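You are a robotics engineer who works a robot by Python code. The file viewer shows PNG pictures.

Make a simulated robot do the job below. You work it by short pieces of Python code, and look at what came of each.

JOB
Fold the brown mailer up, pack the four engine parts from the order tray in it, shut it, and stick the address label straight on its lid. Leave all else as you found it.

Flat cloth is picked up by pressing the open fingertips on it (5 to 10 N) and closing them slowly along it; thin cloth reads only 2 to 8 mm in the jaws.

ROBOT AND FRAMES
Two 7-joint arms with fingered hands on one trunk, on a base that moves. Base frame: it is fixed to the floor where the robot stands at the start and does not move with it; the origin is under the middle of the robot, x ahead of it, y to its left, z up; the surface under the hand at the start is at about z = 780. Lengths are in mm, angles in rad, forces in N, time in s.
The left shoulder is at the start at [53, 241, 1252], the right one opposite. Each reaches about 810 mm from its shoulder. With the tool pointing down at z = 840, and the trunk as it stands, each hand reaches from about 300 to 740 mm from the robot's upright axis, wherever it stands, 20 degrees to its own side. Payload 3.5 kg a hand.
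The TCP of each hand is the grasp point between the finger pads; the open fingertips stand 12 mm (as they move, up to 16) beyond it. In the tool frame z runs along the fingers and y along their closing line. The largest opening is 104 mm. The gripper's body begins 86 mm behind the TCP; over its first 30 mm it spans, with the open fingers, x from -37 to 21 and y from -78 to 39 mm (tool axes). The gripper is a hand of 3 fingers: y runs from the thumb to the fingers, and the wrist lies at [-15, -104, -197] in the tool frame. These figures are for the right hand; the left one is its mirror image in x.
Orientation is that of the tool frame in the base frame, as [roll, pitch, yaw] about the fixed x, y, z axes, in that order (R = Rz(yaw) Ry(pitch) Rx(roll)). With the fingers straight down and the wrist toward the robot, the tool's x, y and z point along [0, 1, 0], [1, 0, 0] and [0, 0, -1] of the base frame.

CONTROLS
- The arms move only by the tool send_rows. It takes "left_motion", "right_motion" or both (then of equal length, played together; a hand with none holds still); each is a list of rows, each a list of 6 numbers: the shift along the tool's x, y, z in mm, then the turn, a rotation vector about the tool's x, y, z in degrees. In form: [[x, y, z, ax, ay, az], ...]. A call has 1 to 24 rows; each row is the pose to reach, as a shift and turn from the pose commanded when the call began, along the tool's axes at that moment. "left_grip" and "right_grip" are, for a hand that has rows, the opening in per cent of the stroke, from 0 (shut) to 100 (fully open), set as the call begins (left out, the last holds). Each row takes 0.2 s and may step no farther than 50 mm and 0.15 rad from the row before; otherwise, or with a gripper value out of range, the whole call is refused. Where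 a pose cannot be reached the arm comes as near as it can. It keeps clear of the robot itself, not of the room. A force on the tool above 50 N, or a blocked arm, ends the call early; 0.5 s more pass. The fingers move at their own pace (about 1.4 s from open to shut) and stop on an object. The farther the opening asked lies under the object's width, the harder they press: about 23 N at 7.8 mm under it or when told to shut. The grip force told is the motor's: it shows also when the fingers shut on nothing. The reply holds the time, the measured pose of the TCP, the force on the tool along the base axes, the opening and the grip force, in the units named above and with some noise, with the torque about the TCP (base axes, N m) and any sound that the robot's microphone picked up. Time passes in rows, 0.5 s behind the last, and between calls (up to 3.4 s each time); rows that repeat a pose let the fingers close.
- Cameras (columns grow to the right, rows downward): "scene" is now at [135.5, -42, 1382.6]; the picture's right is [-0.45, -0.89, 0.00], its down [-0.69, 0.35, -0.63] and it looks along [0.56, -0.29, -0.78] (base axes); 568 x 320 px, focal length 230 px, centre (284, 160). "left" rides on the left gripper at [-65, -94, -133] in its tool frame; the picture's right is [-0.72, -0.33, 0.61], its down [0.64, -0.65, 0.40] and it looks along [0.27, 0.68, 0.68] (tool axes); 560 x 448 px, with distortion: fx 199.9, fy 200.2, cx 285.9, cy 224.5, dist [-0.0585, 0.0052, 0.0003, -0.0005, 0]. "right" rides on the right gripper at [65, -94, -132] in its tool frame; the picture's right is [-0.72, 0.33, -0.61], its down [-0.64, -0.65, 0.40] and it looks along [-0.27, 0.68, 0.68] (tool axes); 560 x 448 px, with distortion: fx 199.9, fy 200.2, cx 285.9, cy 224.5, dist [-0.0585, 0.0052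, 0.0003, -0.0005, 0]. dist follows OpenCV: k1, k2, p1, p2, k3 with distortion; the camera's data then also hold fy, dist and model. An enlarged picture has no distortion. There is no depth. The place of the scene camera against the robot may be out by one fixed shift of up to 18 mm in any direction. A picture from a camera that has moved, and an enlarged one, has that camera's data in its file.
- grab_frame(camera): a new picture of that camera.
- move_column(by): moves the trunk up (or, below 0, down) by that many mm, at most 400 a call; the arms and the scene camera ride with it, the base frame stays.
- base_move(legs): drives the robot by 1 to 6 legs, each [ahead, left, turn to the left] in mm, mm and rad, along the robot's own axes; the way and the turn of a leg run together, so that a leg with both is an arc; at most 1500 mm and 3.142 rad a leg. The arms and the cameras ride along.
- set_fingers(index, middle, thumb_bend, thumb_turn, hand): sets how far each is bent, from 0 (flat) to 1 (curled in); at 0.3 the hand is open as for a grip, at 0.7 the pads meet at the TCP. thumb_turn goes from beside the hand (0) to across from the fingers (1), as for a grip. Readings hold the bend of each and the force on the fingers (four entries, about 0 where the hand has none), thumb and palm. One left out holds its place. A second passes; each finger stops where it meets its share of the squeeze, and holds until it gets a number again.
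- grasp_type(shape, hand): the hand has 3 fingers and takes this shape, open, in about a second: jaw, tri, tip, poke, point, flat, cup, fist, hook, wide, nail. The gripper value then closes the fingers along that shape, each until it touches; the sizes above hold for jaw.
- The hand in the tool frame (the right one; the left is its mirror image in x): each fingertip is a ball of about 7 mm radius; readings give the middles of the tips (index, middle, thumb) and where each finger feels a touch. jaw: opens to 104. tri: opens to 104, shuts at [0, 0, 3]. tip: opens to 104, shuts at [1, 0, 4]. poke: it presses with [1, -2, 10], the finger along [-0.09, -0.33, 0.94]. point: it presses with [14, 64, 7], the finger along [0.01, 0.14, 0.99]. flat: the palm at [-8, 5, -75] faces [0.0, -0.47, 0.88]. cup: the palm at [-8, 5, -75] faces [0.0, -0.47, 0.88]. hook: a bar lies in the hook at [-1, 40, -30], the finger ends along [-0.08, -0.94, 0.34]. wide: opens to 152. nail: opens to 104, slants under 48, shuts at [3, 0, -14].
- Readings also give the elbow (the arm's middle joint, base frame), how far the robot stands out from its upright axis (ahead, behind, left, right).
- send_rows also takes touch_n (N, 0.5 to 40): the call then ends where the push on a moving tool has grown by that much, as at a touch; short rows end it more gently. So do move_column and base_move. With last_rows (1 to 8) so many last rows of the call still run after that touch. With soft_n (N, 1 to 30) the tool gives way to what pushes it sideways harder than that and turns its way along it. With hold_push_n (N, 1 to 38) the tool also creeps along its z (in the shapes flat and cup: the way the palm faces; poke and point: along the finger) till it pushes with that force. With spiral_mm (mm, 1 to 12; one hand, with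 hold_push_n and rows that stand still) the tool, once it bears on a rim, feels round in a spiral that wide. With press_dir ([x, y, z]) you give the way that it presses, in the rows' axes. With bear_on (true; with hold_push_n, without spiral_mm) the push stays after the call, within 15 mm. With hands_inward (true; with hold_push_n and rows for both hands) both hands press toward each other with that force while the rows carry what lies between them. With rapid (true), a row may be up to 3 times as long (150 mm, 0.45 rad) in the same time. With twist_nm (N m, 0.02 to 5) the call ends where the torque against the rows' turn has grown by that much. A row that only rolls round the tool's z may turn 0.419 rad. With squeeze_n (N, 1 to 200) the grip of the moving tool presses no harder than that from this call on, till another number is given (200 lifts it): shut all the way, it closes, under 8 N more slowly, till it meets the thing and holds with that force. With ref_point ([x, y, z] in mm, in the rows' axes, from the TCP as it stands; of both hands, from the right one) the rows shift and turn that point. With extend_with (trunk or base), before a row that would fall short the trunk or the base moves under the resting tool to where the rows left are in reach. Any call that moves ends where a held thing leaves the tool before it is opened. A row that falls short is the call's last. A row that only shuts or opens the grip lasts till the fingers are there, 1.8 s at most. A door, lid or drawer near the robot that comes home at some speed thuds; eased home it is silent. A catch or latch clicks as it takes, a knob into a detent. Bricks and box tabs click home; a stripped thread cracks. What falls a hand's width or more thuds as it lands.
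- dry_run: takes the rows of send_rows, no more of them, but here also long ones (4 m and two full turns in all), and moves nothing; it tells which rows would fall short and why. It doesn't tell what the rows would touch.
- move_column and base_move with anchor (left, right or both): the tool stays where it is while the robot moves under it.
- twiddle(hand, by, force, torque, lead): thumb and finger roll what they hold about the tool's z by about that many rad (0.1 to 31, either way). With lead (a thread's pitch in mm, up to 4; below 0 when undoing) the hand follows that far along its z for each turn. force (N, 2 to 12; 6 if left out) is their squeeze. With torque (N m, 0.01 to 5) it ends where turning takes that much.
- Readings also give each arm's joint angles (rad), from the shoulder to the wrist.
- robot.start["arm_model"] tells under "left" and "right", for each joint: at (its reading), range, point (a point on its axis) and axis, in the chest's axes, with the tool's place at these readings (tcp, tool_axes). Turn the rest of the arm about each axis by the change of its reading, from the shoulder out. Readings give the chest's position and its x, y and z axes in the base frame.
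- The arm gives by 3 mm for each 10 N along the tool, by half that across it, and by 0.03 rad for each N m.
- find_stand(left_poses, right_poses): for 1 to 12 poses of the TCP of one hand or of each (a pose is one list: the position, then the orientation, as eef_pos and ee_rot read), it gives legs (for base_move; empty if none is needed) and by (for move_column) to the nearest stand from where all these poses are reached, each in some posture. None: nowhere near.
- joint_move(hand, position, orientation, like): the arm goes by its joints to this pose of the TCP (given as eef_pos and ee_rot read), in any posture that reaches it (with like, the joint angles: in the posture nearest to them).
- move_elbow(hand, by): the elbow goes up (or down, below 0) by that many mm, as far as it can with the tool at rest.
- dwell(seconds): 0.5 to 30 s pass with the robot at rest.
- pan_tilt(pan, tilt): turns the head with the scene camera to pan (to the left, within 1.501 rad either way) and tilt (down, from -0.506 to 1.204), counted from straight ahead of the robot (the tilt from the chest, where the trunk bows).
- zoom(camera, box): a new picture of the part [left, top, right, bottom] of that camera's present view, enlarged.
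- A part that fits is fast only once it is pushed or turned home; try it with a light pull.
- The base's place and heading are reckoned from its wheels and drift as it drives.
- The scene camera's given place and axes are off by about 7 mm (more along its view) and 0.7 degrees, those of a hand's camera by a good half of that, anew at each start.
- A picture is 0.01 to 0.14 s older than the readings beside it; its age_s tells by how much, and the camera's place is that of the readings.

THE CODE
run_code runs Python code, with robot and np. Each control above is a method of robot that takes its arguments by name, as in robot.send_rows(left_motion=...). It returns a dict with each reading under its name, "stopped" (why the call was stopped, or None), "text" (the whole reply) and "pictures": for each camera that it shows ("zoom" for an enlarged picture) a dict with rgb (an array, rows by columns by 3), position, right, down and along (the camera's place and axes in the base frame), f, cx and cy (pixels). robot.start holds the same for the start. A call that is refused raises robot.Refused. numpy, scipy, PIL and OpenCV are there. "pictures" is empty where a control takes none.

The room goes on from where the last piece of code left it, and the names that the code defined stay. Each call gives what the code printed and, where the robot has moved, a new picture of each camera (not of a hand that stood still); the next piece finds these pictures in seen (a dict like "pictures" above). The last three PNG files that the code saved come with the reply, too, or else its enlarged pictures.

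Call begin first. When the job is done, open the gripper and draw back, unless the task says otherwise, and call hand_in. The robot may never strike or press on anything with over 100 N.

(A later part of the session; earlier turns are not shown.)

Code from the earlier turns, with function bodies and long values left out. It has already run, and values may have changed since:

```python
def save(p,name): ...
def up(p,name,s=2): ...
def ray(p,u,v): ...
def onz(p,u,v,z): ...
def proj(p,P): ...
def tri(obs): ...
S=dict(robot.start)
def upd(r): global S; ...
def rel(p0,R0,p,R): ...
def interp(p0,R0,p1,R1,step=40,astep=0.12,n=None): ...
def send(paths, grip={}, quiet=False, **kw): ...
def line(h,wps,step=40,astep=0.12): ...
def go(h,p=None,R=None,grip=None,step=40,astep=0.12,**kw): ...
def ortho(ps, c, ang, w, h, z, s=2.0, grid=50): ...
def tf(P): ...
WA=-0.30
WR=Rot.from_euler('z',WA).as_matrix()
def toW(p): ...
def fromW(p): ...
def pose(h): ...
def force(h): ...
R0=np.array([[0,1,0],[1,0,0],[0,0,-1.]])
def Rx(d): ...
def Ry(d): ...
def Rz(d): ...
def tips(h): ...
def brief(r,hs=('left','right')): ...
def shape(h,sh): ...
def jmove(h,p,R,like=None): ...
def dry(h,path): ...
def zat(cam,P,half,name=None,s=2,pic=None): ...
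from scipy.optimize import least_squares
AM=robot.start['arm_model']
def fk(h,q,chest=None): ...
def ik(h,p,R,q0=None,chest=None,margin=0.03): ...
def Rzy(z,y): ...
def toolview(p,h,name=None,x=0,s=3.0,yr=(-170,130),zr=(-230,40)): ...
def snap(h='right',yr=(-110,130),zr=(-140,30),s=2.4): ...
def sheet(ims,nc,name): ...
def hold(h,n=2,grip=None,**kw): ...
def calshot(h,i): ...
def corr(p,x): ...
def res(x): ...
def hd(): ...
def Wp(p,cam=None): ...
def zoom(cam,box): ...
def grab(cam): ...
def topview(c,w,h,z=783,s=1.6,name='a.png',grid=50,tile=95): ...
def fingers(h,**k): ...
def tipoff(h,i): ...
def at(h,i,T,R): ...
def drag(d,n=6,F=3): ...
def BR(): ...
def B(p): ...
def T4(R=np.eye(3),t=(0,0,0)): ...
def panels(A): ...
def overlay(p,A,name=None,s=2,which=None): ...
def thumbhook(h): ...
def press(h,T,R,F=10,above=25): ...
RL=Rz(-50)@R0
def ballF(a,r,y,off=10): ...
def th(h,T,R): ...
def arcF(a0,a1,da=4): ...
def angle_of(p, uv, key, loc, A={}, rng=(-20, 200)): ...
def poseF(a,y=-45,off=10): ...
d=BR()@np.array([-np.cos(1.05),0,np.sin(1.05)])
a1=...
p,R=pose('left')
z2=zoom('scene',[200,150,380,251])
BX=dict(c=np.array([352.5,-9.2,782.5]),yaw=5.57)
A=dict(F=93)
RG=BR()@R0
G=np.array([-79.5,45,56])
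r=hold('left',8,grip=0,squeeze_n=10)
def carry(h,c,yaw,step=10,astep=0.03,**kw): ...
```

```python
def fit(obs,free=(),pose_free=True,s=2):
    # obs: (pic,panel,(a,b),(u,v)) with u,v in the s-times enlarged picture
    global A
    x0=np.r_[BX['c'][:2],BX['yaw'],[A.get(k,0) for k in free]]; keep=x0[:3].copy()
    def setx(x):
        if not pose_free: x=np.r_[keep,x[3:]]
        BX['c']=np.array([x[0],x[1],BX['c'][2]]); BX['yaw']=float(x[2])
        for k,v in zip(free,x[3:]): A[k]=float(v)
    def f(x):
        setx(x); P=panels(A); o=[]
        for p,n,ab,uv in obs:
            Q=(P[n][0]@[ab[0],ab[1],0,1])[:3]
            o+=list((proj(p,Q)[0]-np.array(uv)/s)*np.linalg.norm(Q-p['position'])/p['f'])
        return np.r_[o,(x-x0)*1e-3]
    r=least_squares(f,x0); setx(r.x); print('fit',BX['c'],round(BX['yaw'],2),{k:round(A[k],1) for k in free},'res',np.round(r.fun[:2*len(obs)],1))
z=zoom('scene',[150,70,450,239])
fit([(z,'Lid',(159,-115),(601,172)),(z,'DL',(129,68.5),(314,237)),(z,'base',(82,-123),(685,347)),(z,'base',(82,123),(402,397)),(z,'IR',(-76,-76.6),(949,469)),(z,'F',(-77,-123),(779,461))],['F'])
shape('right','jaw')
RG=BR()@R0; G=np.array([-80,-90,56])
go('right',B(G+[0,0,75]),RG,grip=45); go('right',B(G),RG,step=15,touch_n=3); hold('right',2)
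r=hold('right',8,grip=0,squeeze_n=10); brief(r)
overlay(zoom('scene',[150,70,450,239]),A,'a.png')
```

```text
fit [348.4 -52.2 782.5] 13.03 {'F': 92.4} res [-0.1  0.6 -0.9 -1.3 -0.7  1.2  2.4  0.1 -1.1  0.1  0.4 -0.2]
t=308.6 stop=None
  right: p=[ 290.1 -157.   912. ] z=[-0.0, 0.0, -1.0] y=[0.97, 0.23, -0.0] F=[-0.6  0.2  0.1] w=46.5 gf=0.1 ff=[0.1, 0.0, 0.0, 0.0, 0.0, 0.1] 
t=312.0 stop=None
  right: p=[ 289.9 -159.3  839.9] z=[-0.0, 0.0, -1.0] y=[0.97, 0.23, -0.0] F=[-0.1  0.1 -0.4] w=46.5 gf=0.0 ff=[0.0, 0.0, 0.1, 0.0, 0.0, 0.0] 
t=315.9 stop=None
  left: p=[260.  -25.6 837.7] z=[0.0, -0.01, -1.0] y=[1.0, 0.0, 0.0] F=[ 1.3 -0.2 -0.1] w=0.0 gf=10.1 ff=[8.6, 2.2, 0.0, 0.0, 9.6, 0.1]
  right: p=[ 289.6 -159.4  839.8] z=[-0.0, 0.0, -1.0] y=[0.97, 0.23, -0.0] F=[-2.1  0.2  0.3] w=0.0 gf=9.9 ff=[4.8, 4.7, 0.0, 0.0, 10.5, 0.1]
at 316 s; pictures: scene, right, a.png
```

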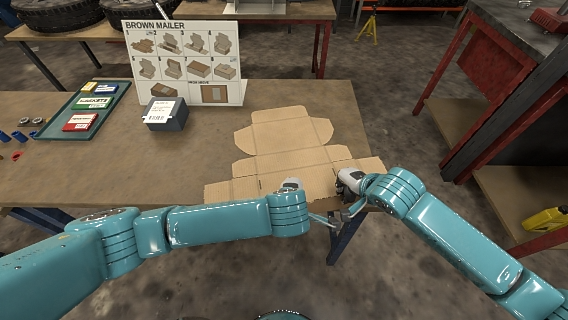

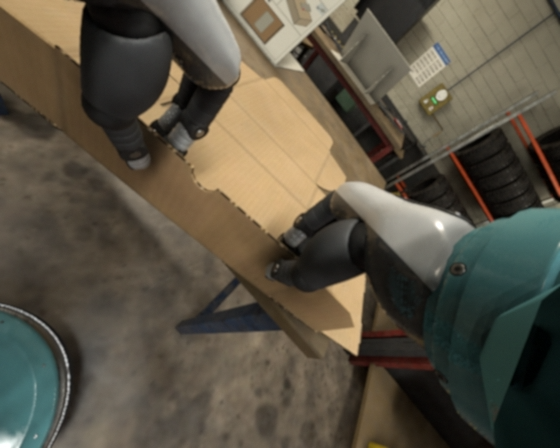

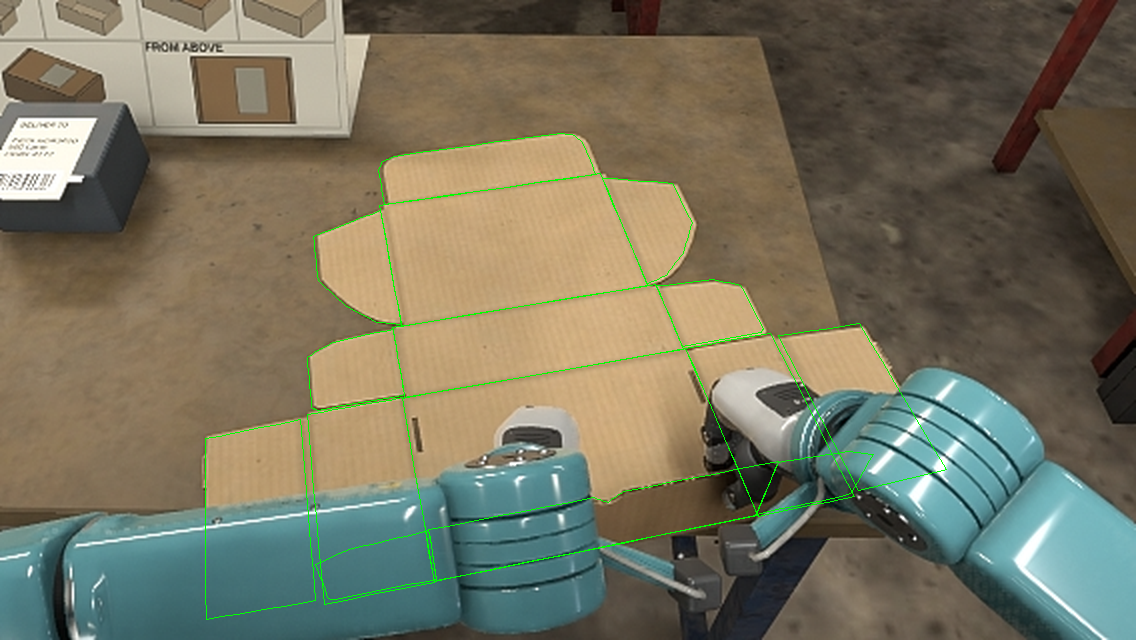

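```python
def carry2(c,yaw,step=8,astep=0.02,hs=('left','right'),**kw):
    c0,y0=BX['c'].copy(),BX['yaw']; c=np.array([c[0],c[1],c0[2]]); ps={}
    n=int(max(2,np.ceil(np.linalg.norm(c-c0)/step),np.ceil(np.radians(abs(yaw-y0))/astep)))
    for h in hs:
        p,R=pose(h); loc=BR().T@(p-c0); Rl=BR().T@R
        ps[h]=[(c0+(c-c0)*t+Rz(y0+(yaw-y0)*t)@loc,Rz(y0+(yaw-y0)*t)@Rl) for t in list(np.arange(1,n+1)/n)+[1]]
    r=send(ps,**kw); BX['c']=c; BX['yaw']=yaw; return r
def rob(): return np.r_[toW(list(S['robot x, y, heading'][:2])+[0])[:2],np.degrees(S['robot x, y, heading'][2]-WA)]
carry2([340,-72],-1)
r0=rob(); r=upd(robot.base_move(legs=[[0,-90,0]])); brief(r); print(rob())
BX['c'][:2]+=rob()[:2]-r0[:2]
z=zoom('scene',[150,70,450,239]); overlay(z,A,'a.png')
```

```text
t=318.9 stop=None
  left: p=[262.  -23.6 838.3] z=[0.0, -0.0, -1.0] y=[0.97, -0.25, 0.0] F=[-1.   1.2 -0.6] w=0.0 gf=10.1 ff=[8.2, 1.9, 0.0, 0.1, 9.9, 0.0]
  right: p=[ 256.7 -161.2  838.4] z=[0.0, 0.0, -1.0] y=[1.0, -0.01, 0.0] F=[ 0.3 -0.   0. ] w=0.0 gf=9.5 ff=[3.9, 5.8, 0.0, 0.0, 9.9, 0.1] 
t=320.3 stop=None
  left: p=[ 262.1 -115.2  837.9] z=[0.0, -0.0, -1.0] y=[0.97, -0.25, 0.0] F=[ 1.7 -0.4 -0.3] w=0.0 gf=10.4 ff=[8.6, 2.3, 0.1, 0.0, 9.5, 0.1]
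  right: p=[ 257.5 -253.5  838. ] z=[0.0, 0.0, -1.0] y=[1.0, -0.01, 0.0] F=[-1.   0.8 -0.5] w=0.0 gf=9.4 ff=[3.7, 5.4, 0.0, 0.0, 10.4, 0.0] 
[-144.2  -94.     0.3]
at 320 s; pictures: scene, right, left, a.png
```

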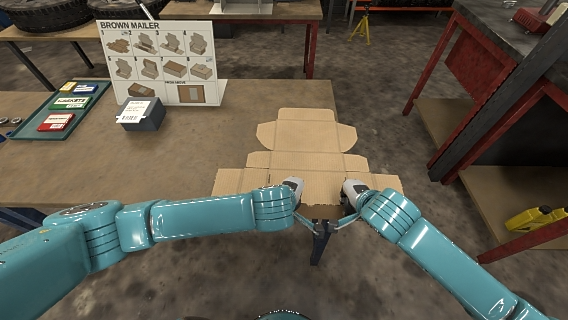

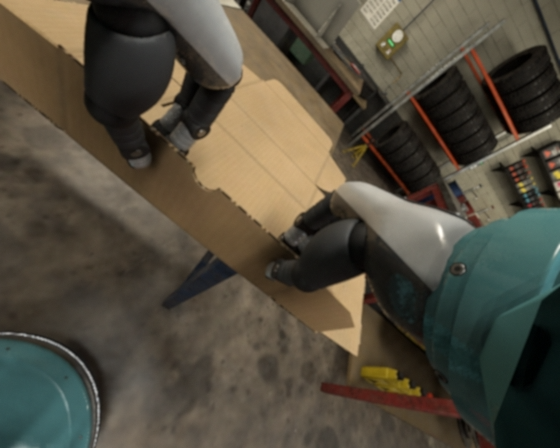

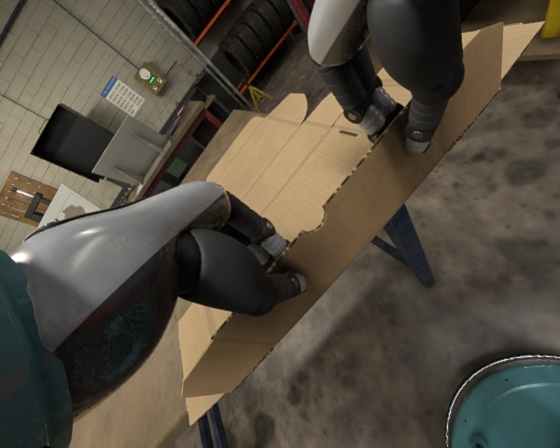

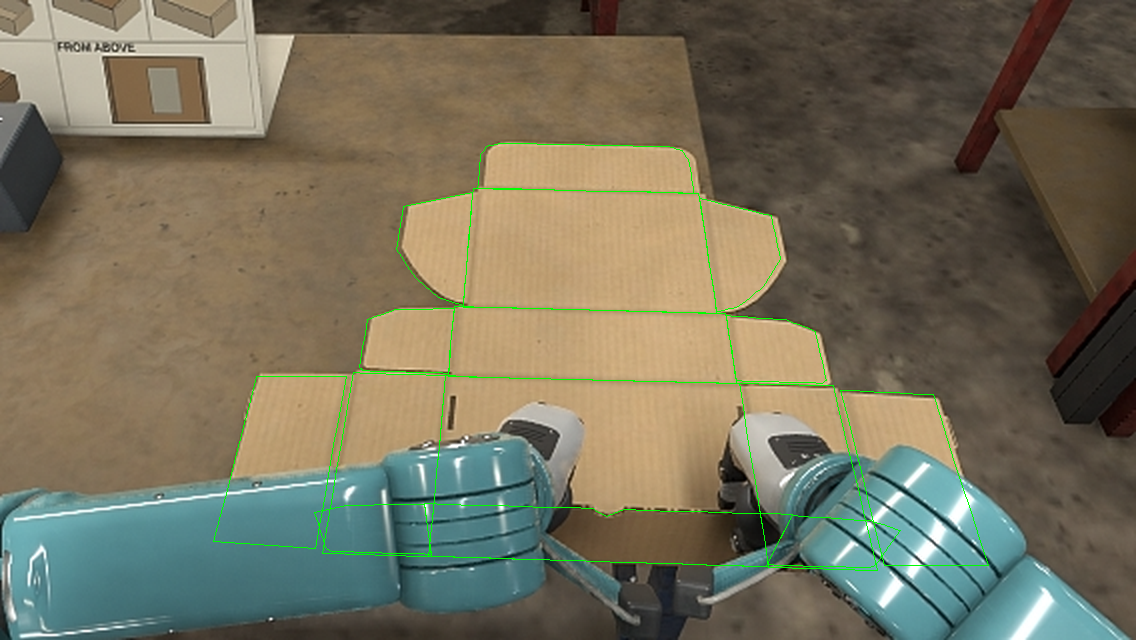

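```python
send({h:[pose(h)]*4 for h in('left','right')},{'left':35,'right':35},quiet=True,squeeze_n=200)
send({'left':line('left',[(pose('left')[0]+[0,3,60],None),([270,20,930],Rz(-25)@R0)],step=25),'right':line('right',[(pose('right')[0]+[0,-3,60],None),([280,-430,950],Rz(20)@R0)],step=25)})
def chest_at(x,y,hd_,dz=0):
    cp=toW(S['chest position']); C=WR.T@np.array(S['chest axes']).T; r=rob()
    D=Rz(hd_-r[2]); return (np.array([x,y,dz])+D@(cp-[r[0],r[1],0]),D@C)
def Rab(a,b):
    a=np.array(a,float); a/=np.linalg.norm(a); b=np.array(b,float); b=b-a*(a@b); b/=np.linalg.norm(b)
    return Rzy(0.74*a-0.673*b,0.673*a+0.74*b)
def chk(h,path,chest=None,q0=None,verbose=False):
    q=np.array(S[h+'_joint angles'] if q0 is None else q0); worst=0; mg=9; rg=np.array(AM[h]['range']); qs=[]
    for p,R in path:
        q,e,ea=ik(h,p,R,q,chest); worst=max(worst,e+ea*3); mg=min(mg,np.min(np.minimum(q-rg[:,0],rg[:,1]-q))); qs.append(q)
        if verbose: print(np.round(q,2).tolist(),round(e,1),round(ea,1),fk(h,q,chest)[2][3])
    return round(worst,1),round(mg,2),np.array(qs)
FT=np.array([-11.3,101.5,-14.])
def poseB(a,r=180,y=-90,off=9,tilt=10,sgn=1,yawd=0):
    t=np.radians(a); d=np.array([np.cos(t),0,np.sin(t)]); n=np.array([-np.sin(t),0,np.cos(t)])
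    ax=np.array([0,1,0])*np.cos(np.radians(yawd))+d*np.sin(np.radians(yawd)); ax=ax*np.cos(np.radians(tilt))+n*np.sin(np.radians(tilt))
    R=BR()@Rab(ax,sgn*n); return B(np.array([82,y,0])+r*d-off*n)-R@FT,R
rng=np.random.default_rng(0); rg=np.array(AM['right']['range'])
def best(h,path,chest=None,n=12):
    out=[]; rg=np.array(AM[h]['range'])
    for i in range(n):
        q0=np.array(S[h+'_joint angles']) if i==0 else rng.uniform(rg[:,0]*.7+rg[:,1]*.3*0,rg[:,1]*.7)
        q,e,ea=ik(h,*path[0],q0,chest)
        if e+ea>2: continue
        w,m,qs=chk(h,path,chest,q); out.append((w>1,-m,w,qs))
    out.sort(key=lambda x:(x[0],x[1],x[2])); return out
for st in((-144,-94,0),(-50,-220,0),(-50,-330,20)):
  for sgn in(1,-1):
    o=best('right',[poseB(a,sgn=sgn) for a in range(0,150,18)],chest_at(*st),n=6)
    print(st,sgn,[(x[2],-x[1]) for x in o[:3]], np.round(o[0][3][[0,-1]],2).tolist() if o else None)
```

```text
t=325.9 stop=None
  left: p=[270.2  18.9 930.1] z=[0.0, 0.0, -1.0] y=[0.91, -0.42, 0.0] F=[-0.3 -0.7 -0.7] w=33.1 gf=0.0 ff=[0.0, 0.0, 0.0, 0.0, 0.0, 0.1]
  right: p=[ 281.  -431.   950.2] z=[0.0, 0.0, -1.0] y=[0.94, 0.34, 0.0] F=[-0.5 -1.  -0.3] w=36.1 gf=0.1 ff=[0.0, 0.1, 0.0, 0.0, 0.0, 0.0] 
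(-144, -94, 0) 1 [] None
(-144, -94, 0) -1 [] None
(-50, -220, 0) 1 [] None
(-50, -220, 0) -1 [] None
(-50, -330, 20) 1 [] None
(-50, -330, 20) -1 [] None
at 326 s; pictures: scene, right, left
```

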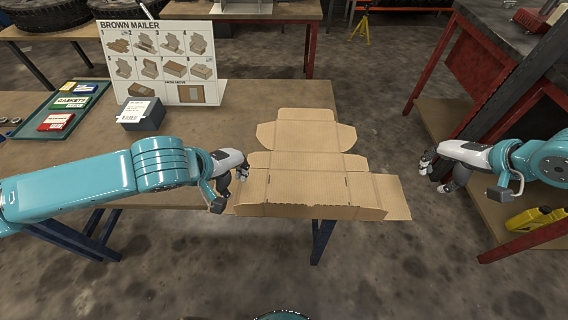

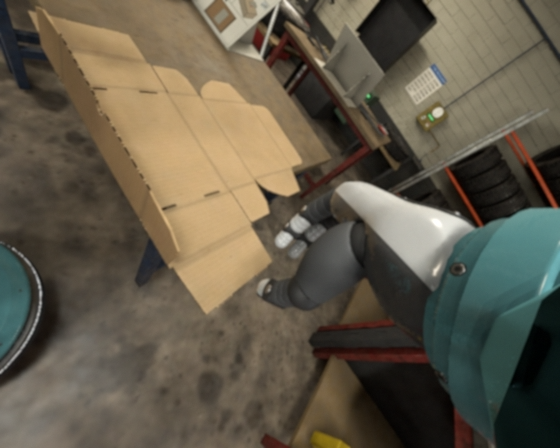

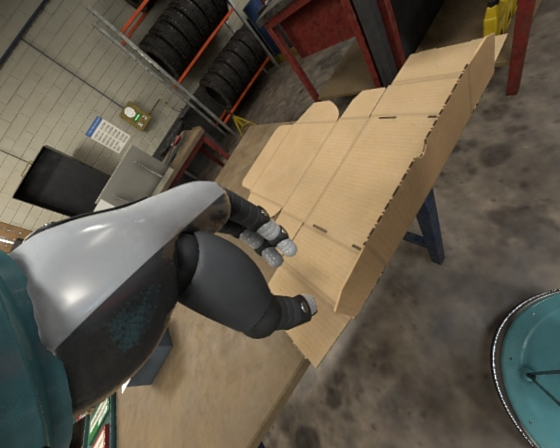

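```python
print(toW(S['chest position']),S['chest axes'][2])
r=upd(robot.move_column(by=-150,anchor='both')); brief(r); print(toW(S['chest position']),S['chest axes'][2],S['trunk travel left (down, up)'],S['stands out'])
for st in((20,-520,40),(150,-680,60),(430,-720,90)):
  for sgn in(1,-1):
    o=best('right',[poseB(a,sgn=sgn) for a in range(0,150,18)],chest_at(*st),n=6)
    print(st,sgn,[(x[2],-x[1]) for x in o[:3]], np.round(o[0][3][[0,-1]],2).tolist() if o else None)
```

```text
[-112.2  -92.7 1255.9] [0.0869, -0.0257, 0.9959]
t=328.8 stop=None
  left: p=[270.2  19.3 931.5] z=[0.0, -0.0, -1.0] y=[0.91, -0.42, 0.0] F=[ 0.   0.6 -0.2] w=33.1 gf=0.1 ff=[0.1, 0.0, 0.1, 0.1, 0.1, 0.1]
  right: p=[ 279.6 -431.   951.6] z=[0.0, 0.0, -1.0] y=[0.94, 0.34, 0.0] F=[0.2 0.1 0.2] w=36.1 gf=0.0 ff=[0.1, 0.0, 0.0, 0.1, 0.0, 0.1] 
[ -64.7  -91.9 1108.4] [0.2109, -0.0625, 0.9755] [-201.0, 553.0] [484.0, 240.0, 495.0, 609.0]
(20, -520, 40) 1 [(np.float64(41.0), np.float64(0.03)), (np.float64(41.0), np.float64(0.03)), (np.float64(41.0), np.float64(0.03))] [[0.52, 0.11, 0.39, 0.88, 1.76, -1.3, -1.99], [-0.06, 0.48, -0.49, 2.48, 0.77, -0.42, -2.97]]
(20, -520, 40) -1 [(np.float64(26.5), np.float64(0.03)), (np.float64(26.5), np.float64(0.03)), (np.float64(26.5), np.float64(0.03))] [[0.35, 0.2, 0.21, 1.27, 2.09, -1.16, 1.31], [-0.35, 0.25, -0.39, 2.48, 0.89, -0.73, -0.22]]
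(150, -680, 60) 1 [(np.float64(14.6), np.float64(0.03)), (np.float64(14.6), np.float64(0.03)), (np.float64(14.6), np.float64(0.03))] [[0.28, 0.59, -0.63, 1.35, 0.41, 0.57, 0.15], [0.36, 0.26, -1.1, 2.42, -0.63, -1.0, -1.82]]
(150, -680, 60) -1 [(np.float64(8.6), np.float64(0.03)), (np.float64(8.7), np.float64(0.03)), (np.float64(22.9), np.float64(0.03))] [[0.06, 0.04, 0.2, 1.66, 2.11, -0.77, 1.17], [-0.25, -0.07, -0.79, 2.29, -0.23, -0.61, 0.47]]
(430, -720, 90) 1 [(np.float64(12.5), np.float64(0.03)), (np.float64(12.5), np.float64(0.03)), (np.float64(12.5), np.float64(0.03))] [[-0.33, 0.05, -0.27, 1.71, 0.51, 0.58, -0.57], [0.1, -0.37, -1.16, 1.86, -1.48, -1.12, -1.62]]
(430, -720, 90) -1 [(np.float64(0.0), np.float64(0.05)), (np.float64(0.0), np.float64(0.05)), (np.float64(0.0), np.float64(0.03))] [[-0.01, 0.61, -0.98, 1.97, 1.3, 1.19, 1.95], [0.44, -0.28, -1.4, 1.65, 2.04, 1.45, -1.36]]
at 329 s; pictures: scene
```

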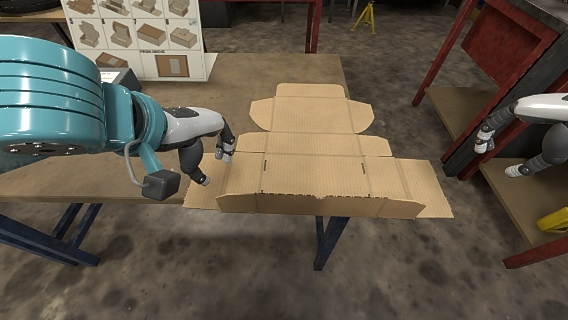

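```python
SH={ # right hand: index(PIP,DIP,tip), middle(PIP,DIP,tip), thumb(MCP,IP,tip)
'I_open':[(10,47,-29),(7,55,-6),(6,59,3.5)],'I_shut':[(9,18,-27),(7,9.5,-4),(5,5,4)],'I_poke':[(7,21,-28),(4,13,-6),(2.7,7.3,4.9)],
'I_flat':[(12,68,-42),(11.5,84,-28),(11.5,93,-21)],'I_curl':[(9,30,-27),(7,7,-22),(5.9,-3,-32)],'I_nail':[(7,54,-36),(3,43,-17),(1,28,-13.6)],'I_point':[(13,47,-30),(13,55,-8),(13,60,1.7)],
'M_open':[(-11,58,-38),(-11,61,-12),(-11,59,4)],'M_shut':[(-11,30,-31),(-11,14,-9),(-11,5,4)],'M_flat':[(-11,72,-45),(-11,92,-26),(-11,103,-15)],'M_curl':[(-10,30,-31),(-10,2.5,-31),(-9,-3.5,-47)],
'T_open':[(3,-41,-51),(1,-53,-15),(0,-59,2)],'T_shut':[(3,-26,-49),(1,-15.5,-14),(0,-7,3)],'T_nail':[(3,-45,-54),(2,-49,-20),(1,-28.5,-15)],'T_poke':[(5,-40,-51),(8,-15,-17),(11,3,-38)],
'T_flat':[(28,10,-66),(38,40,-53),(44,55,-47)],'T_wide':[(3,-52,-56),(1,-72,-28),(0,-83,-15)],'T_point':[(18,-12,-46),(20,16,-18),(18,33,-27)]}
HS=dict(flat=('I_flat','M_flat','T_flat'),open=('I_open','M_open','T_open'),shut=('I_shut','M_shut','T_shut'),poke=('I_poke','M_curl','T_poke'),hook=('I_curl','M_curl','T_nail'),nail=('I_nail','M_curl','T_nail'),point=('I_point','M_curl','T_point'),one=('I_open','M_curl','T_wide'),paddle=('I_open','M_open','T_wide'))
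def spheres(h,sh):
    if isinstance(sh,(int,float)):
        t=sh/100; ch=[np.array(SH[a])*t+np.array(SH[b])*(1-t) for a,b in zip(HS['open'],HS['shut'])]
    else: ch=[np.array(SH[k],float) for k in (HS[sh] if isinstance(sh,str) else sh)]
    out=[]
    def seg(n,a,b,ra,rb,k):
        for t in np.linspace(0,1,k,endpoint=False): out.append((n,np.array(a)*(1-t)+np.array(b)*t,ra*(1-t)+rb*t))
    for n,m,c in(('idx',(13,34,-77),ch[0]),('mid',(-11,34,-81),ch[1])):
        seg(n,m,c[0],9,8.5,6); seg(n,c[0],c[1],8.5,7.5,3); seg(n,c[1],c[2],7.5,7,2); out.append((n+'tip',c[2],7))
    c=ch[2]; seg('thb',(5,-28,-92),c[0],15,11,5); seg('thb',c[0],c[1],11,9,4); seg('thb',c[1],c[2],9,8,3); out.append(('thbtip',c[2],8))
    for x in(-13,8): seg('palm',(x,26,-85),(x-5,-55,-140),16,22,7)
    out+=[('collar',np.array([-15,-62,-150.]),37),('wrist',np.array([-15,-104,-197.]),56),('cam',np.array([68,-102,-140.]),22),('cam',np.array([35,-80,-143.]),10)]
    C=np.array([o[1] for o in out],float)
    if h=='left': C[:,0]*=-1
    return [o[0] for o in out],C,np.array([o[2] for o in out],float)
def dpoly(P,M,poly):
    Mi=np.linalg.inv(M); Q=P@Mi[:3,:3].T+Mi[:3,3]; V=(poly@Mi[:3,:3].T+Mi[:3,3])[:,:2]
    d=np.full(len(P),1e9); ins=np.zeros(len(P),bool)
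    for i in range(len(V)):
        a,b=V[i],V[(i+1)%len(V)]; e=b-a; t=np.clip(((Q[:,:2]-a)@e)/(e@e),0,1)
        d=np.minimum(d,np.linalg.norm(Q[:,:2]-a-t[:,None]*e,axis=1))
        if abs(e[1])>1e-9: ins^=((a[1]>Q[:,1])!=(b[1]>Q[:,1]))&(Q[:,0]<a[0]+(Q[:,1]-a[1])*e[0]/e[1])
    d[ins]=0; return np.hypot(d,Q[:,2])
OBS={'table':([292,-296,745],[960,760,781]),'board':([735,176,781],[930,660,1130]),'disp':([630,310,781],[770,470,890])}
def wsph(h,sh,p,R,q=None,chest=None):
    n,C,r=spheres(h,sh); P=p+C@R.T
    if q is not None:
        pts=fk(h,q,chest)[2]
        for t in np.linspace(0.2,1,5): n=n+['arm']; P=np.vstack([P,pts[5]*(1-t)+pts[3]*t]); r=np.r_[r,52]
    return n,P,r
def clear(h,sh,path,As=None,qs=None,chest=None,other=None,lim=6):
    res={}
    for i,(p,R) in enumerate(path):
        n,P,r=wsph(h,sh,p,R,None if qs is None else qs[i],chest); ds={}
        Ai=A if As is None else (As[i] if isinstance(As,list) else As)
        for k,(M,poly) in panels(Ai).items(): ds[k]=dpoly(P,M,poly)-r-0.8
        for k,(lo,hi) in OBS.items(): ds[k]=np.linalg.norm(np.maximum(np.maximum(np.array(lo)-P,P-np.array(hi)),0),axis=1)-r
        if other is not None:
            n2,P2,r2=other[i] if isinstance(other,list) else other; ds['other']=(np.linalg.norm(P[:,None]-P2[None],axis=2)-r2[None]).min(1)-r-10
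        for k,d in ds.items():
            for j in np.where(d<lim)[0]:
                key=n[j]+'/'+k
                if key not in res or d[j]<res[key][0]: res[key]=(round(float(d[j]),1),i)
    return res
z=zoom('scene',[170,70,470,239])
overlay(z,A,'a.png')
angs=list(range(0,101,10))
for st in((30,-400,20),(20,-520,40),(100,-620,55)):
  for yd in(0,25):
    ch=chest_at(*st); path=[poseB(a,y=np.interp(a,[0,8,25],[-160,-160,-95]),yawd=yd) for a in angs]
    o=best('right',path,ch,n=5)
    print(st,yd,[(x[2],-x[1]) for x in o[:2]], np.round(o[0][3][[0,-1]],2).tolist() if o else None)
    if o: print('   ',clear('right','flat',path,[{**A,'B':a} for a in angs],o[0][3],ch))
```

```text
(30, -400, 20) 0 [(np.float64(0.0), np.float64(0.25)), (np.float64(0.0), np.float64(0.25))] [[0.63, 0.15, 0.32, 0.69, 1.66, -1.59, -2.02], [0.29, -0.0, 0.12, 2.27, 1.43, -1.47, -2.54]]
    {'idxtip/DR': (4.6, 0), 'mid/DR': (0.9, 2), 'midtip/DR': (-0.6, 1), 'mid/Lid': (0.9, 10), 'midtip/Lid': (-0.6, 10), 'idxtip/Lid': (4.6, 3)}
(30, -400, 20) 25 [(np.float64(0.0), np.float64(0.59)), (np.float64(0.0), np.float64(0.03))] [[0.4, 0.66, -0.83, 1.31, 0.25, 0.68, 0.37], [0.41, 0.7, -0.61, 1.93, -0.34, 0.73, -0.61]]
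    {'idxtip/DR': (4.6, 0), 'mid/DR': (0.9, 2), 'midtip/DR': (-0.6, 1), 'idxtip/Lid': (4.6, 2), 'mid/Lid': (0.9, 10), 'midtip/Lid': (-0.6, 10), 'thbtip/table': (4.6, 2)}
(20, -520, 40) 0 [(np.float64(0.0), np.float64(0.16)), (np.float64(0.0), np.float64(0.16))] [[0.51, 0.75, -0.83, 0.99, 0.07, 1.02, 0.67], [0.62, 1.21, -0.8, 2.35, -0.51, -0.07, -0.16]]
    {'idxtip/DR': (4.6, 0), 'mid/DR': (0.9, 2), 'midtip/DR': (-0.6, 1), 'mid/Lid': (0.9, 10), 'midtip/Lid': (-0.6, 10), 'idxtip/Lid': (4.6, 3)}
(20, -520, 40) 25 [(np.float64(0.0), np.float64(0.51)), (np.float64(0.0), np.float64(0.51))] [[0.13, 0.63, -0.51, 1.43, 0.46, 0.58, 0.09], [0.22, 0.71, -0.4, 2.0, -0.22, 0.54, -0.82]]
    {'idxtip/DR': (4.6, 0), 'mid/DR': (0.9, 2), 'midtip/DR': (-0.6, 1), 'idxtip/Lid': (4.6, 2), 'mid/Lid': (0.9, 10), 'midtip/Lid': (-0.6, 10), 'thbtip/table': (4.6, 2)}
(100, -620, 55) 0 [(np.float64(16.3), np.float64(0.03)), (np.float64(16.3), np.float64(0.03))] [[0.12, 0.79, -0.58, 1.39, 0.33, 0.76, 0.32], [0.28, 0.95, -0.53, 2.48, -0.13, -0.38, -0.81]]
    {'idxtip/DR': (4.6, 0), 'mid/DR': (0.9, 2), 'midtip/DR': (-0.6, 1), 'mid/Lid': (0.9, 10), 'midtip/Lid': (-0.6, 10), 'idxtip/Lid': (4.6, 3)}
(100, -620, 55) 25 [(np.float64(0.0), np.float64(0.34)), (np.float64(0.0), np.float64(0.34))] [[-0.14, 0.4, -0.26, 1.62, 0.57, 0.5, -0.26], [0.03, 0.56, -0.33, 2.17, -0.19, 0.29, -1.1]]
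    {'idxtip/DR': (4.6, 0), 'mid/DR': (0.9, 2), 'midtip/DR': (-0.6, 1), 'idxtip/Lid': (4.6, 2), 'mid/Lid': (0.9, 10), 'midtip/Lid': (-0.6, 10), 'thbtip/table': (4.6, 2)}
at 329 s; pictures: a.png
```

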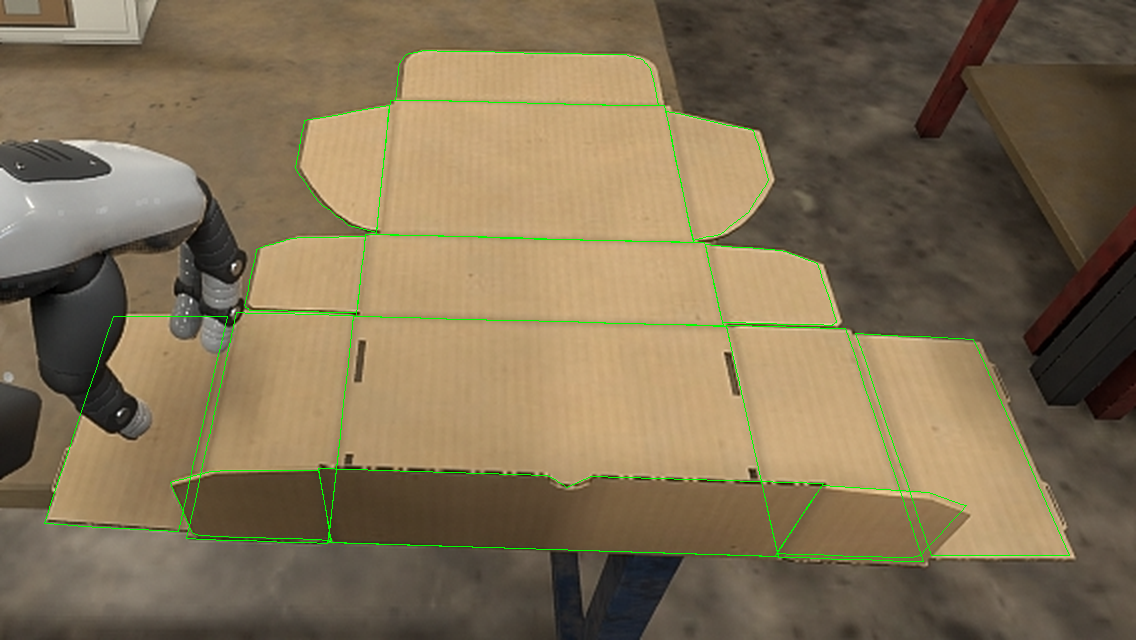

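```python
angs=list(range(0,151,15))
PK={'left':np.array([-2.7,4,4.]),'right':np.array([2.7,7.3,4.9])}
def pk(h,T,R): return (np.array(T,float)-R@PK[h],R)
for st in((0,-300,5),(-10,-350,10),(10,-400,20)):
  ch=chest_at(*st)
  for yd in(25,10):
    path=[poseB(a,y=np.interp(a,[0,8,25],[-160,-160,-95]),yawd=np.interp(a,[0,150],[25,yd])) for a in angs]
    o=best('right',path,ch,q0=None,n=5) if 0 else best('right',path,ch,n=5)
    print(st,yd,[(x[2],-x[1]) for x in o[:2]], np.round(o[0][3][[0,-1]],2).tolist() if o else None)
    if o: print('   ',clear('right','flat',path,[{**A,'B':a} for a in angs],o[0][3],ch,lim=15))
  for loc,yaw in(([25,0,8],-20),([30,245,8],-25)):
    P=pk('left',B(loc),Rz(yaw)@R0); w,m,qs=chk('left',[P],ch); print('  hold',loc,w,m,[clear('left','poke',[P],{**A,'B':a},qs,ch,lim=15) for a in ((90,100) if loc[1]==0 else (90,120,140))])
```

```text
(0, -300, 5) 25 [(np.float64(0.0), np.float64(0.46)), (np.float64(0.0), np.float64(0.46))] [[0.62, 0.42, -0.67, 0.89, -0.41, 0.97, 0.88], [0.27, 0.49, -0.39, 2.05, -1.01, 1.28, -0.83]]
    {'idx/DR': (6.3, 0), 'idxtip/DR': (4.6, 0), 'mid/DR': (0.9, 1), 'midtip/DR': (-0.6, 1), 'idxtip/Lid': (4.6, 2), 'midtip/Lid': (-0.6, 10), 'idx/Lid': (6.3, 2), 'mid/Lid': (0.9, 10), 'thb/table': (10.0, 2), 'mid/F': (14.7, 10), 'midtip/F': (13.3, 10)}
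(0, -300, 5) 10 [(np.float64(0.0), np.float64(0.18)), (np.float64(0.0), np.float64(0.18))] [[1.01, 0.55, -1.72, 0.89, 0.7, 1.03, 0.4], [0.99, 1.12, -1.44, 2.33, -0.22, 0.45, -1.53]]
    {'idx/DR': (6.3, 0), 'idxtip/DR': (4.6, 0), 'mid/DR': (0.9, 1), 'midtip/DR': (-0.6, 1), 'idxtip/Lid': (4.6, 2), 'midtip/Lid': (-0.6, 10), 'idx/Lid': (6.3, 2), 'mid/Lid': (0.9, 10), 'thb/table': (13.3, 2), 'mid/F': (14.7, 10), 'midtip/F': (13.3, 10)}
  hold [25, 0, 8] 11.9 0.03 [{'idx/base': (4.5, 0), 'idxtip/base': (-0.7, 0), 'mid/Lid': (14.4, 0), 'palm/Lid': (14.3, 0), 'idx/table': (6.8, 0), 'idxtip/table': (1.6, 0)}, {'idx/base': (4.5, 0), 'idxtip/base': (-0.7, 0), 'idx/B': (11.0, 0), 'mid/B': (2.5, 0), 'palm/B': (10.4, 0), 'idx/Lid': (6.2, 0), 'mid/Lid': (-2.1, 0), 'palm/Lid': (-3.0, 0), 'idx/table': (6.8, 0), 'idxtip/table': (1.6, 0)}]
  hold [30, 245, 8] 0.0 0.28 [{'idx/IL': (4.5, 0), 'idxtip/IL': (-0.7, 0), 'idx/table': (6.8, 0), 'idxtip/table': (1.6, 0)}, {'idx/IL': (4.5, 0), 'idxtip/IL': (-0.7, 0), 'idx/table': (6.8, 0), 'idxtip/table': (1.6, 0)}, {'idx/IL': (4.5, 0), 'idxtip/IL': (-0.7, 0), 'idx/table': (6.8, 0), 'idxtip/table': (1.6, 0)}]
(-10, -350, 10) 25 [(np.float64(0.0), np.float64(0.45)), (np.float64(127.3), np.float64(0.03))] [[0.66, 0.5, -0.92, 0.96, -0.03, 0.84, 0.67], [0.42, 0.66, -0.66, 2.06, -0.87, 0.97, -0.97]]
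    {'idx/DR': (6.3, 0), 'idxtip/DR': (4.6, 0), 'mid/DR': (0.9, 1), 'midtip/DR': (-0.6, 1), 'idxtip/Lid': (4.6, 2), 'midtip/Lid': (-0.6, 10), 'idx/Lid': (6.3, 2), 'mid/Lid': (0.9, 10), 'thb/table': (10.0, 2), 'mid/F': (14.7, 10), 'midtip/F': (13.3, 10)}
(-10, -350, 10) 10 [(np.float64(0.0), np.float64(0.17)), (np.float64(0.0), np.float64(0.17))] [[0.83, 0.57, -1.34, 0.96, 0.44, 0.88, 0.44], [0.73, 1.02, -1.16, 2.34, -0.6, 0.35, -1.19]]
    {'idx/DR': (6.3, 0), 'idxtip/DR': (4.6, 0), 'mid/DR': (0.9, 1), 'midtip/DR': (-0.6, 1), 'idxtip/Lid': (4.6, 2), 'midtip/Lid': (-0.6, 10), 'idx/Lid': (6.3, 2), 'mid/Lid': (0.9, 10), 'thb/table': (13.3, 2), 'mid/F': (14.7, 10), 'midtip/F': (13.3, 10)}
  hold [25, 0, 8] 0.0 0.07 [{'idx/base': (4.5, 0), 'idxtip/base': (-0.7, 0), 'mid/Lid': (14.4, 0), 'palm/Lid': (14.3, 0), 'idx/table': (6.8, 0), 'idxtip/table': (1.6, 0)}, {'idx/base': (4.5, 0), 'idxtip/base': (-0.7, 0), 'idx/B': (11.0, 0), 'mid/B': (2.5, 0), 'palm/B': (10.4, 0), 'idx/Lid': (6.2, 0), 'mid/Lid': (-2.1, 0), 'palm/Lid': (-3.0, 0), 'idx/table': (6.8, 0), 'idxtip/table': (1.6, 0)}]
  hold [30, 245, 8] 0.0 0.49 [{'idx/IL': (4.5, 0), 'idxtip/IL': (-0.7, 0), 'idx/table': (6.8, 0), 'idxtip/table': (1.6, 0)}, {'idx/IL': (4.5, 0), 'idxtip/IL': (-0.7, 0), 'idx/table': (6.8, 0), 'idxtip/table': (1.6, 0)}, {'idx/IL': (4.5, 0), 'idxtip/IL': (-0.7, 0), 'idx/table': (6.8, 0), 'idxtip/table': (1.6, 0)}]
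(10, -400, 20) 25 [(np.float64(0.0), np.float64(0.3)), (np.float64(0.0), np.float64(0.3))] [[0.46, 0.65, -0.85, 1.23, 0.23, 0.7, 0.42], [0.33, 0.79, -0.7, 2.21, -0.84, 0.7, -1.08]]
    {'idx/DR': (6.3, 0), 'idxtip/DR': (4.6, 0), 'mid/DR': (0.9, 1), 'midtip/DR': (-0.6, 1), 'idxtip/Lid': (4.6, 2), 'midtip/Lid': (-0.6, 10), 'idx/Lid': (6.3, 2), 'mid/Lid': (0.9, 10), 'thb/table': (10.0, 2), 'mid/F': (14.7, 10), 'midtip/F': (13.3, 10)}
(10, -400, 20) 10 [(np.float64(0.0), np.float64(0.04)), (np.float64(0.0), np.float64(0.04))] [[0.46, 0.65, -0.85, 1.23, 0.23, 0.7, 0.42], [0.46, 1.02, -0.99, 2.47, -1.06, 0.17, -0.86]]
    {'idx/DR': (6.3, 0), 'idxtip/DR': (4.6, 0), 'mid/DR': (0.9, 1), 'midtip/DR': (-0.6, 1), 'idxtip/Lid': (4.6, 2), 'midtip/Lid': (-0.6, 10), 'idx/Lid': (6.3, 2), 'mid/Lid': (0.9, 10), 'thb/table': (13.3, 2), 'mid/F': (14.7, 10), 'midtip/F': (13.3, 10)}
  hold [25, 0, 8] 0.0 0.16 [{'idx/base': (4.5, 0), 'idxtip/base': (-0.7, 0), 'mid/Lid': (14.4, 0), 'palm/Lid': (14.3, 0), 'idx/table': (6.8, 0), 'idxtip/table': (1.6, 0)}, {'idx/base': (4.5, 0), 'idxtip/base': (-0.7, 0), 'idx/B': (11.0, 0), 'mid/B': (2.5, 0), 'palm/B': (10.4, 0), 'idx/Lid': (6.2, 0), 'mid/Lid': (-2.1, 0), 'palm/Lid': (-3.0, 0), 'idx/table': (6.8, 0), 'idxtip/table': (1.6, 0)}]
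  hold [30, 245, 8] 0.0 0.7 [{'idx/IL': (4.5, 0), 'idxtip/IL': (-0.7, 0), 'idx/table': (6.8, 0), 'idxtip/table': (1.6, 0)}, {'idx/IL': (4.5, 0), 'idxtip/IL': (-0.7, 0), 'idx/table': (6.8, 0), 'idxtip/table': (1.6, 0)}, {'idx/IL': (4.5, 0), 'idxtip/IL': (-0.7, 0), 'idx/table': (6.8, 0), 'idxtip/table': (1.6, 0)}]
at 329 s; pictures: none, as the robot has not moved
```

```python
def drive(x,y,hd_,order='yx',**kw):
    r0=rob(); d=Rz(r0[2]).T@np.array([x-r0[0],y-r0[1],0]); t=np.radians(hd_-r0[2])
    legs={'yx':[[0,d[1],0],[d[0],0,0]],'xy':[[d[0],0,0],[0,d[1],0]],'d':[[d[0],d[1],0]]}[order]
    legs=[[float(v) for v in l] for l in legs+[[0,0,t]] if abs(l[0])+abs(l[1])>2 or abs(l[2])>0.01]
    r=upd(robot.base_move(legs=legs,**kw)); print('drive',r['stopped'],rob(),r['stands out']); return r
shape('right','flat'); shape('left','poke')
drive(-10,-350,10)
go('left',[330,60,930],Rz(-15)@R0)
r=upd(robot.pan_tilt(pan=0.15,tilt=0.8))
z=grab('scene'); z=zoom('scene',[100,50,500,275]); overlay(z,A,'a.png')
print(S['left_fingertips'],S['right_fingertips'])
```

```text
drive None [  -9.7 -355.8   10.1] [535.0, 240.0, 495.0, 609.0]
t=335.5 stop=None
  left: p=[ 377.  -153.8  931.1] z=[0.0, -0.0, -1.0] y=[0.96, -0.27, 0.0] F=[ 0.3  0.6 -0.2] w=0.0 gf=0.2 ff=[0.0, 0.0, 0.1, 0.1, 0.1, 0.0] ['left hand out of reach, approached as far as the arm can: row 1 (row 1: joint 4 at its end (1 is at the shoulder); short by 12.0 mm and 0.0 rad)']
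[[-1.7, 0.0, 3.1], [9.3, -3.9, -46.0], [-5.7, -3.1, -40.9]] [[11.1, 96.0, -23.7], [-10.9, 106.2, -19.6], [40.5, 57.7, -47.2]]
at 337 s; pictures: scene, right, left, a.png
```

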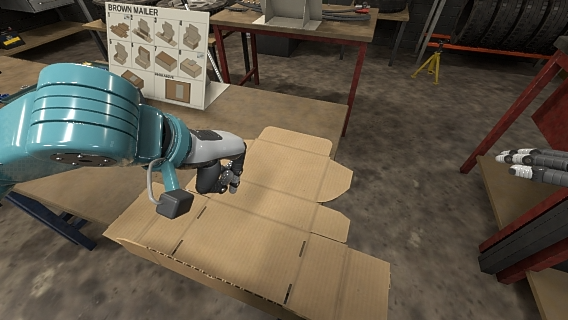

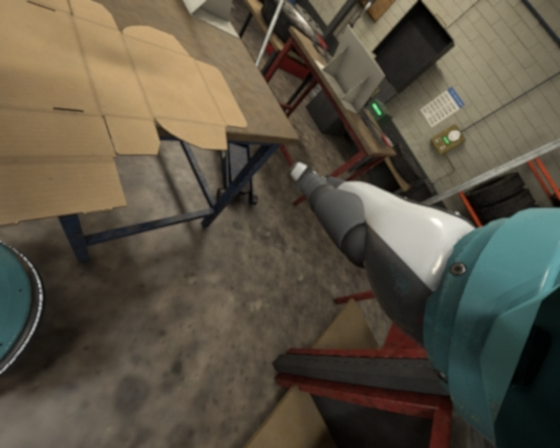

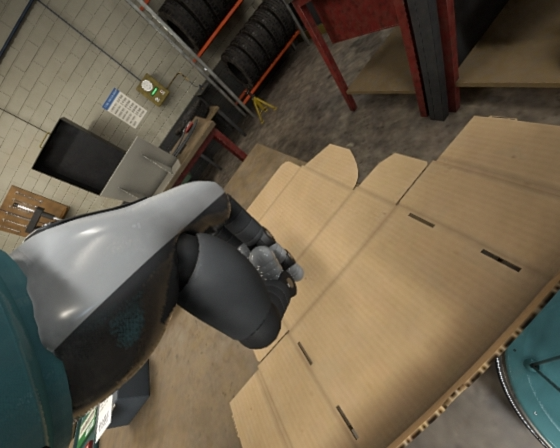

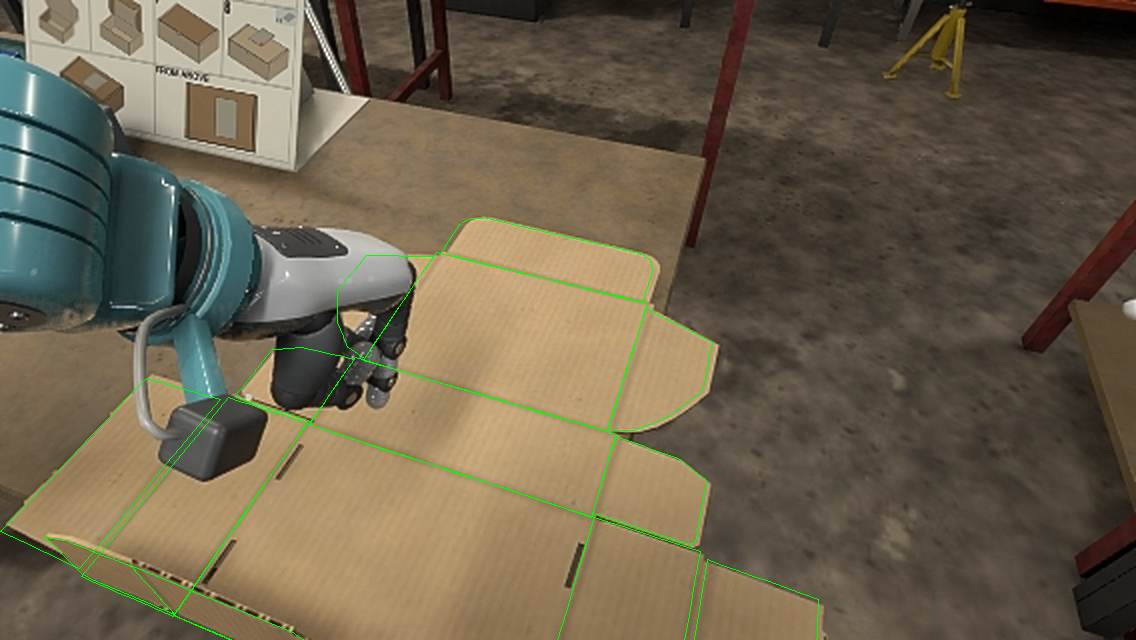

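```python
fit([(z,'DR',(129,-68.5),(718,345)),(z,'Lid',(159,-115),(654,305)),(z,'BR',(60,-77),(711,483)),(z,'IR',(76,-76.6),(820,599)),(z,'IL',(-76,76.6),(6,525)),(z,'base',(82,123),(313,421)),(z,'base',(82,-123),(593,516))])
PK['left']=tipoff('left',0); FT=tipoff('right',1)
RL=Rz(-25)@Ry(8)@R0
path=line('left',[pk('left',B([28,55,45]),RL),pk('left',B([28,55,11]),RL)],step=20)
w,m,qs=chk('left',path); print(w,m,clear('left','poke',path,qs=qs), clear('left','poke',path[-1:],{**A,'B':75},qs=qs[-1:],lim=20))
def press(h,T,R,F=10,above=30):
    r=send({h:line(h,[pk(h,np.array(T)+[0,0,8+above],R),pk(h,np.array(T)+[0,0,11],R)],step=20)},quiet=True)
    if 'out of reach' in r['text'] or r['stopped']: brief(r,[h]); raise Exception('press fail')
    r=hold(h,7,hold_push_n=F,bear_on=True); print('press',h,BR().T@(tips(h)[0]-BX['c']),force(h))
press('left',B([28,55,0]),RL,16)
def poseB2(a,off=9): return poseB(a,y=np.interp(a,[0,9,27],[-160,-160,-95]),yawd=np.interp(a,[0,150],[25,20]),off=off)
p,R=poseB2(0,18); 
path=line('right',[(p+[-20,-90,60],R),(p+[-20,-90,0],R),(p,R)],step=30)
w,m,qs=chk('right',path); print(w,m,clear('right','flat',path,qs=qs,lim=15),np.round(qs[-1],2).tolist())
```

```text
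fit [ 342.9 -163.4  782.5] -1.65 {} res [-0.8 -1.1 -1.9 -0.7 -1.  -1.2  0.8  2.4  1.2 -0.5  0.2  0.8  1.   0.7]
4.7 0.03 {'idx/base': (5.2, 7), 'idxtip/base': (0.4, 7), 'idxtip/table': (2.7, 7)} {'idx/base': (5.2, 0), 'idxtip/base': (0.4, 0), 'mid/B': (18.3, 0), 'idx/table': (7.5, 0), 'idxtip/table': (2.7, 0)}
press left [27.3 55.6  7.9] [ 4.4 -3.1 13.4]
0.0 0.15 {} [0.51, 0.09, 0.04, 0.85, 1.97, -1.13, -2.09]
at 341 s; pictures: scene, left
```

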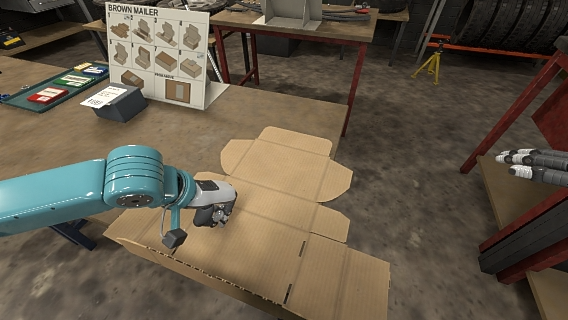

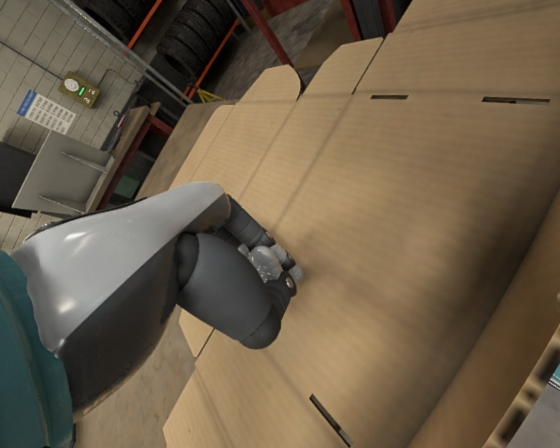

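```python
p,R=poseB2(0,18)
pre=p+[-50,-170,130]
q,e,ea=ik('right',pre,R,[0.66,0.5,-0.92,0.96,-0.03,0.84,0.67]); print(q,e,ea)
jmove('right',pre,R,like=q); print(S['right_joint angles'],force('left'))
path=line('right',[(p+[-25,-70,40],R),(p+[-25,-70,0],R)],step=25)
w,m,qs=chk('right',path); print(w,m,clear('right','flat',path,qs=qs,lim=15))
send({'right':path}); hold('right',2)
r=go('right',p,R,step=8,touch_n=2); print(BR().T@(tips('right')[1]-BX['c']),S['right_joint angles'])
```

```text
[ 0.4  1.1 -0.8  1.6  0.2  0.8  0.7] 0.006779149047157469 0.0021178155582245685
t=343.8 stop=None
  right: p=[ 522.4 -532.5  794.4] z=[0.38, 0.75, -0.53] y=[0.24, 0.48, 0.85] F=[-0.6 -0.7 -0.5] w=0.0 gf=0.0 ff=[0.0, 0.0, 0.0, 0.0, 0.0, 0.1] 
[0.372, 1.121, -0.731, 1.552, 0.185, 0.838, 0.74] [ 5.7 -2.4 13.6]
0.0 0.93 {}
t=346.0 stop=None
  right: p=[ 549.2 -430.7  663.3] z=[0.38, 0.76, -0.53] y=[0.24, 0.47, 0.85] F=[ 0.3  0.4 -0.6] w=0.0 gf=0.0 ff=[0.1, 0.1, 0.0, 0.0, 0.0, 0.0] 
t=351.1 stop=None
  right: p=[ 571.3 -363.7  664.6] z=[0.38, 0.76, -0.53] y=[0.24, 0.48, 0.85] F=[-0.3  0.4  0.4] w=0.0 gf=0.0 ff=[0.0, 0.0, 0.0, 0.0, 0.0, 0.1] 
[ 260.7 -162.   -17.6] [0.682, 0.428, -0.929, 0.824, -0.044, 0.911, 0.651]
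at 351 s; pictures: scene, right, left
```

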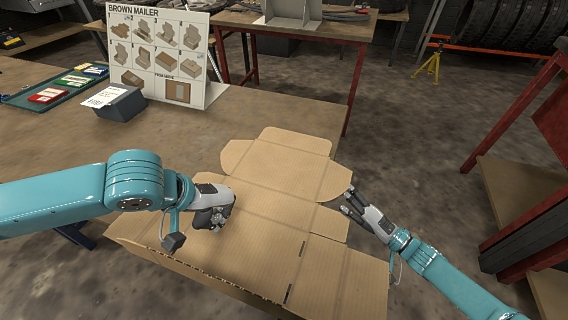

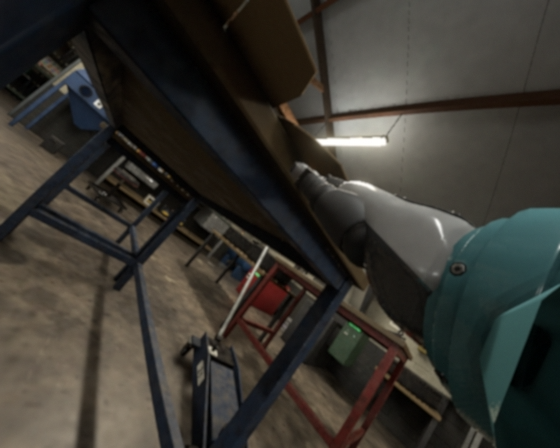

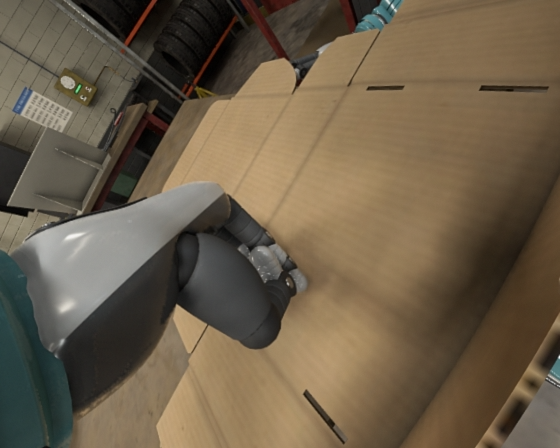

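```python
def arc(h,f,a0,a1,da=3,lim=6,**kw):
    n=int(np.ceil(abs(a1-a0)/da)); path=[f(a) for a in np.linspace(a0,a1,n+1)]
    path=line(h,path[:1],step=20)[:-1]+path
    r=send({h:path+[path[-1]]*2},quiet=True,**kw); o='left' if h=='right' else 'right'
    print(a1,r['stopped'],'F',force(h),S[h+'_finger forces'],'err',pose(h)[0]-path[-1][0],'other',force(o),'REACH' if 'out of reach' in r['text'] else '',[l for l in r['text'].split('\n') if 'sound' in l or 'click' in l or 'heard' in l])
    return r['stopped'] is None and np.linalg.norm(force(h))<lim and 'out of reach' not in r['text']
for a0,a1 in((0,8),(8,18),(18,30)):
    if not arc('right',poseB2,a0,a1,2): break
overlay(grab('scene'),{**A,'B':a1},'a.png')
```

```text
8 None F [ 0.1  0.3 -0.6] [0.0, 0.9, 0.0, 0.0, 0.0, 0.1] err [1.8 1.2 1. ] other [ 1.4 -1.7 17.3]  []
18 None F [ 1.8  0.6 -1.1] [0.1, 1.6, 0.0, 0.0, 0.0, 0.0] err [-0.9 -1.4 -1.7] other [ 1.4 -1.9 17.5]  []
30 None F [ 1.5 -0.5 -1.7] [0.0, 1.9, 0.0, 0.0, 0.1, 0.0] err [-0.7  1.6  0.5] other [ 1.9 -1.2 16.2]  []
at 357 s; pictures: scene, right, a.png
```

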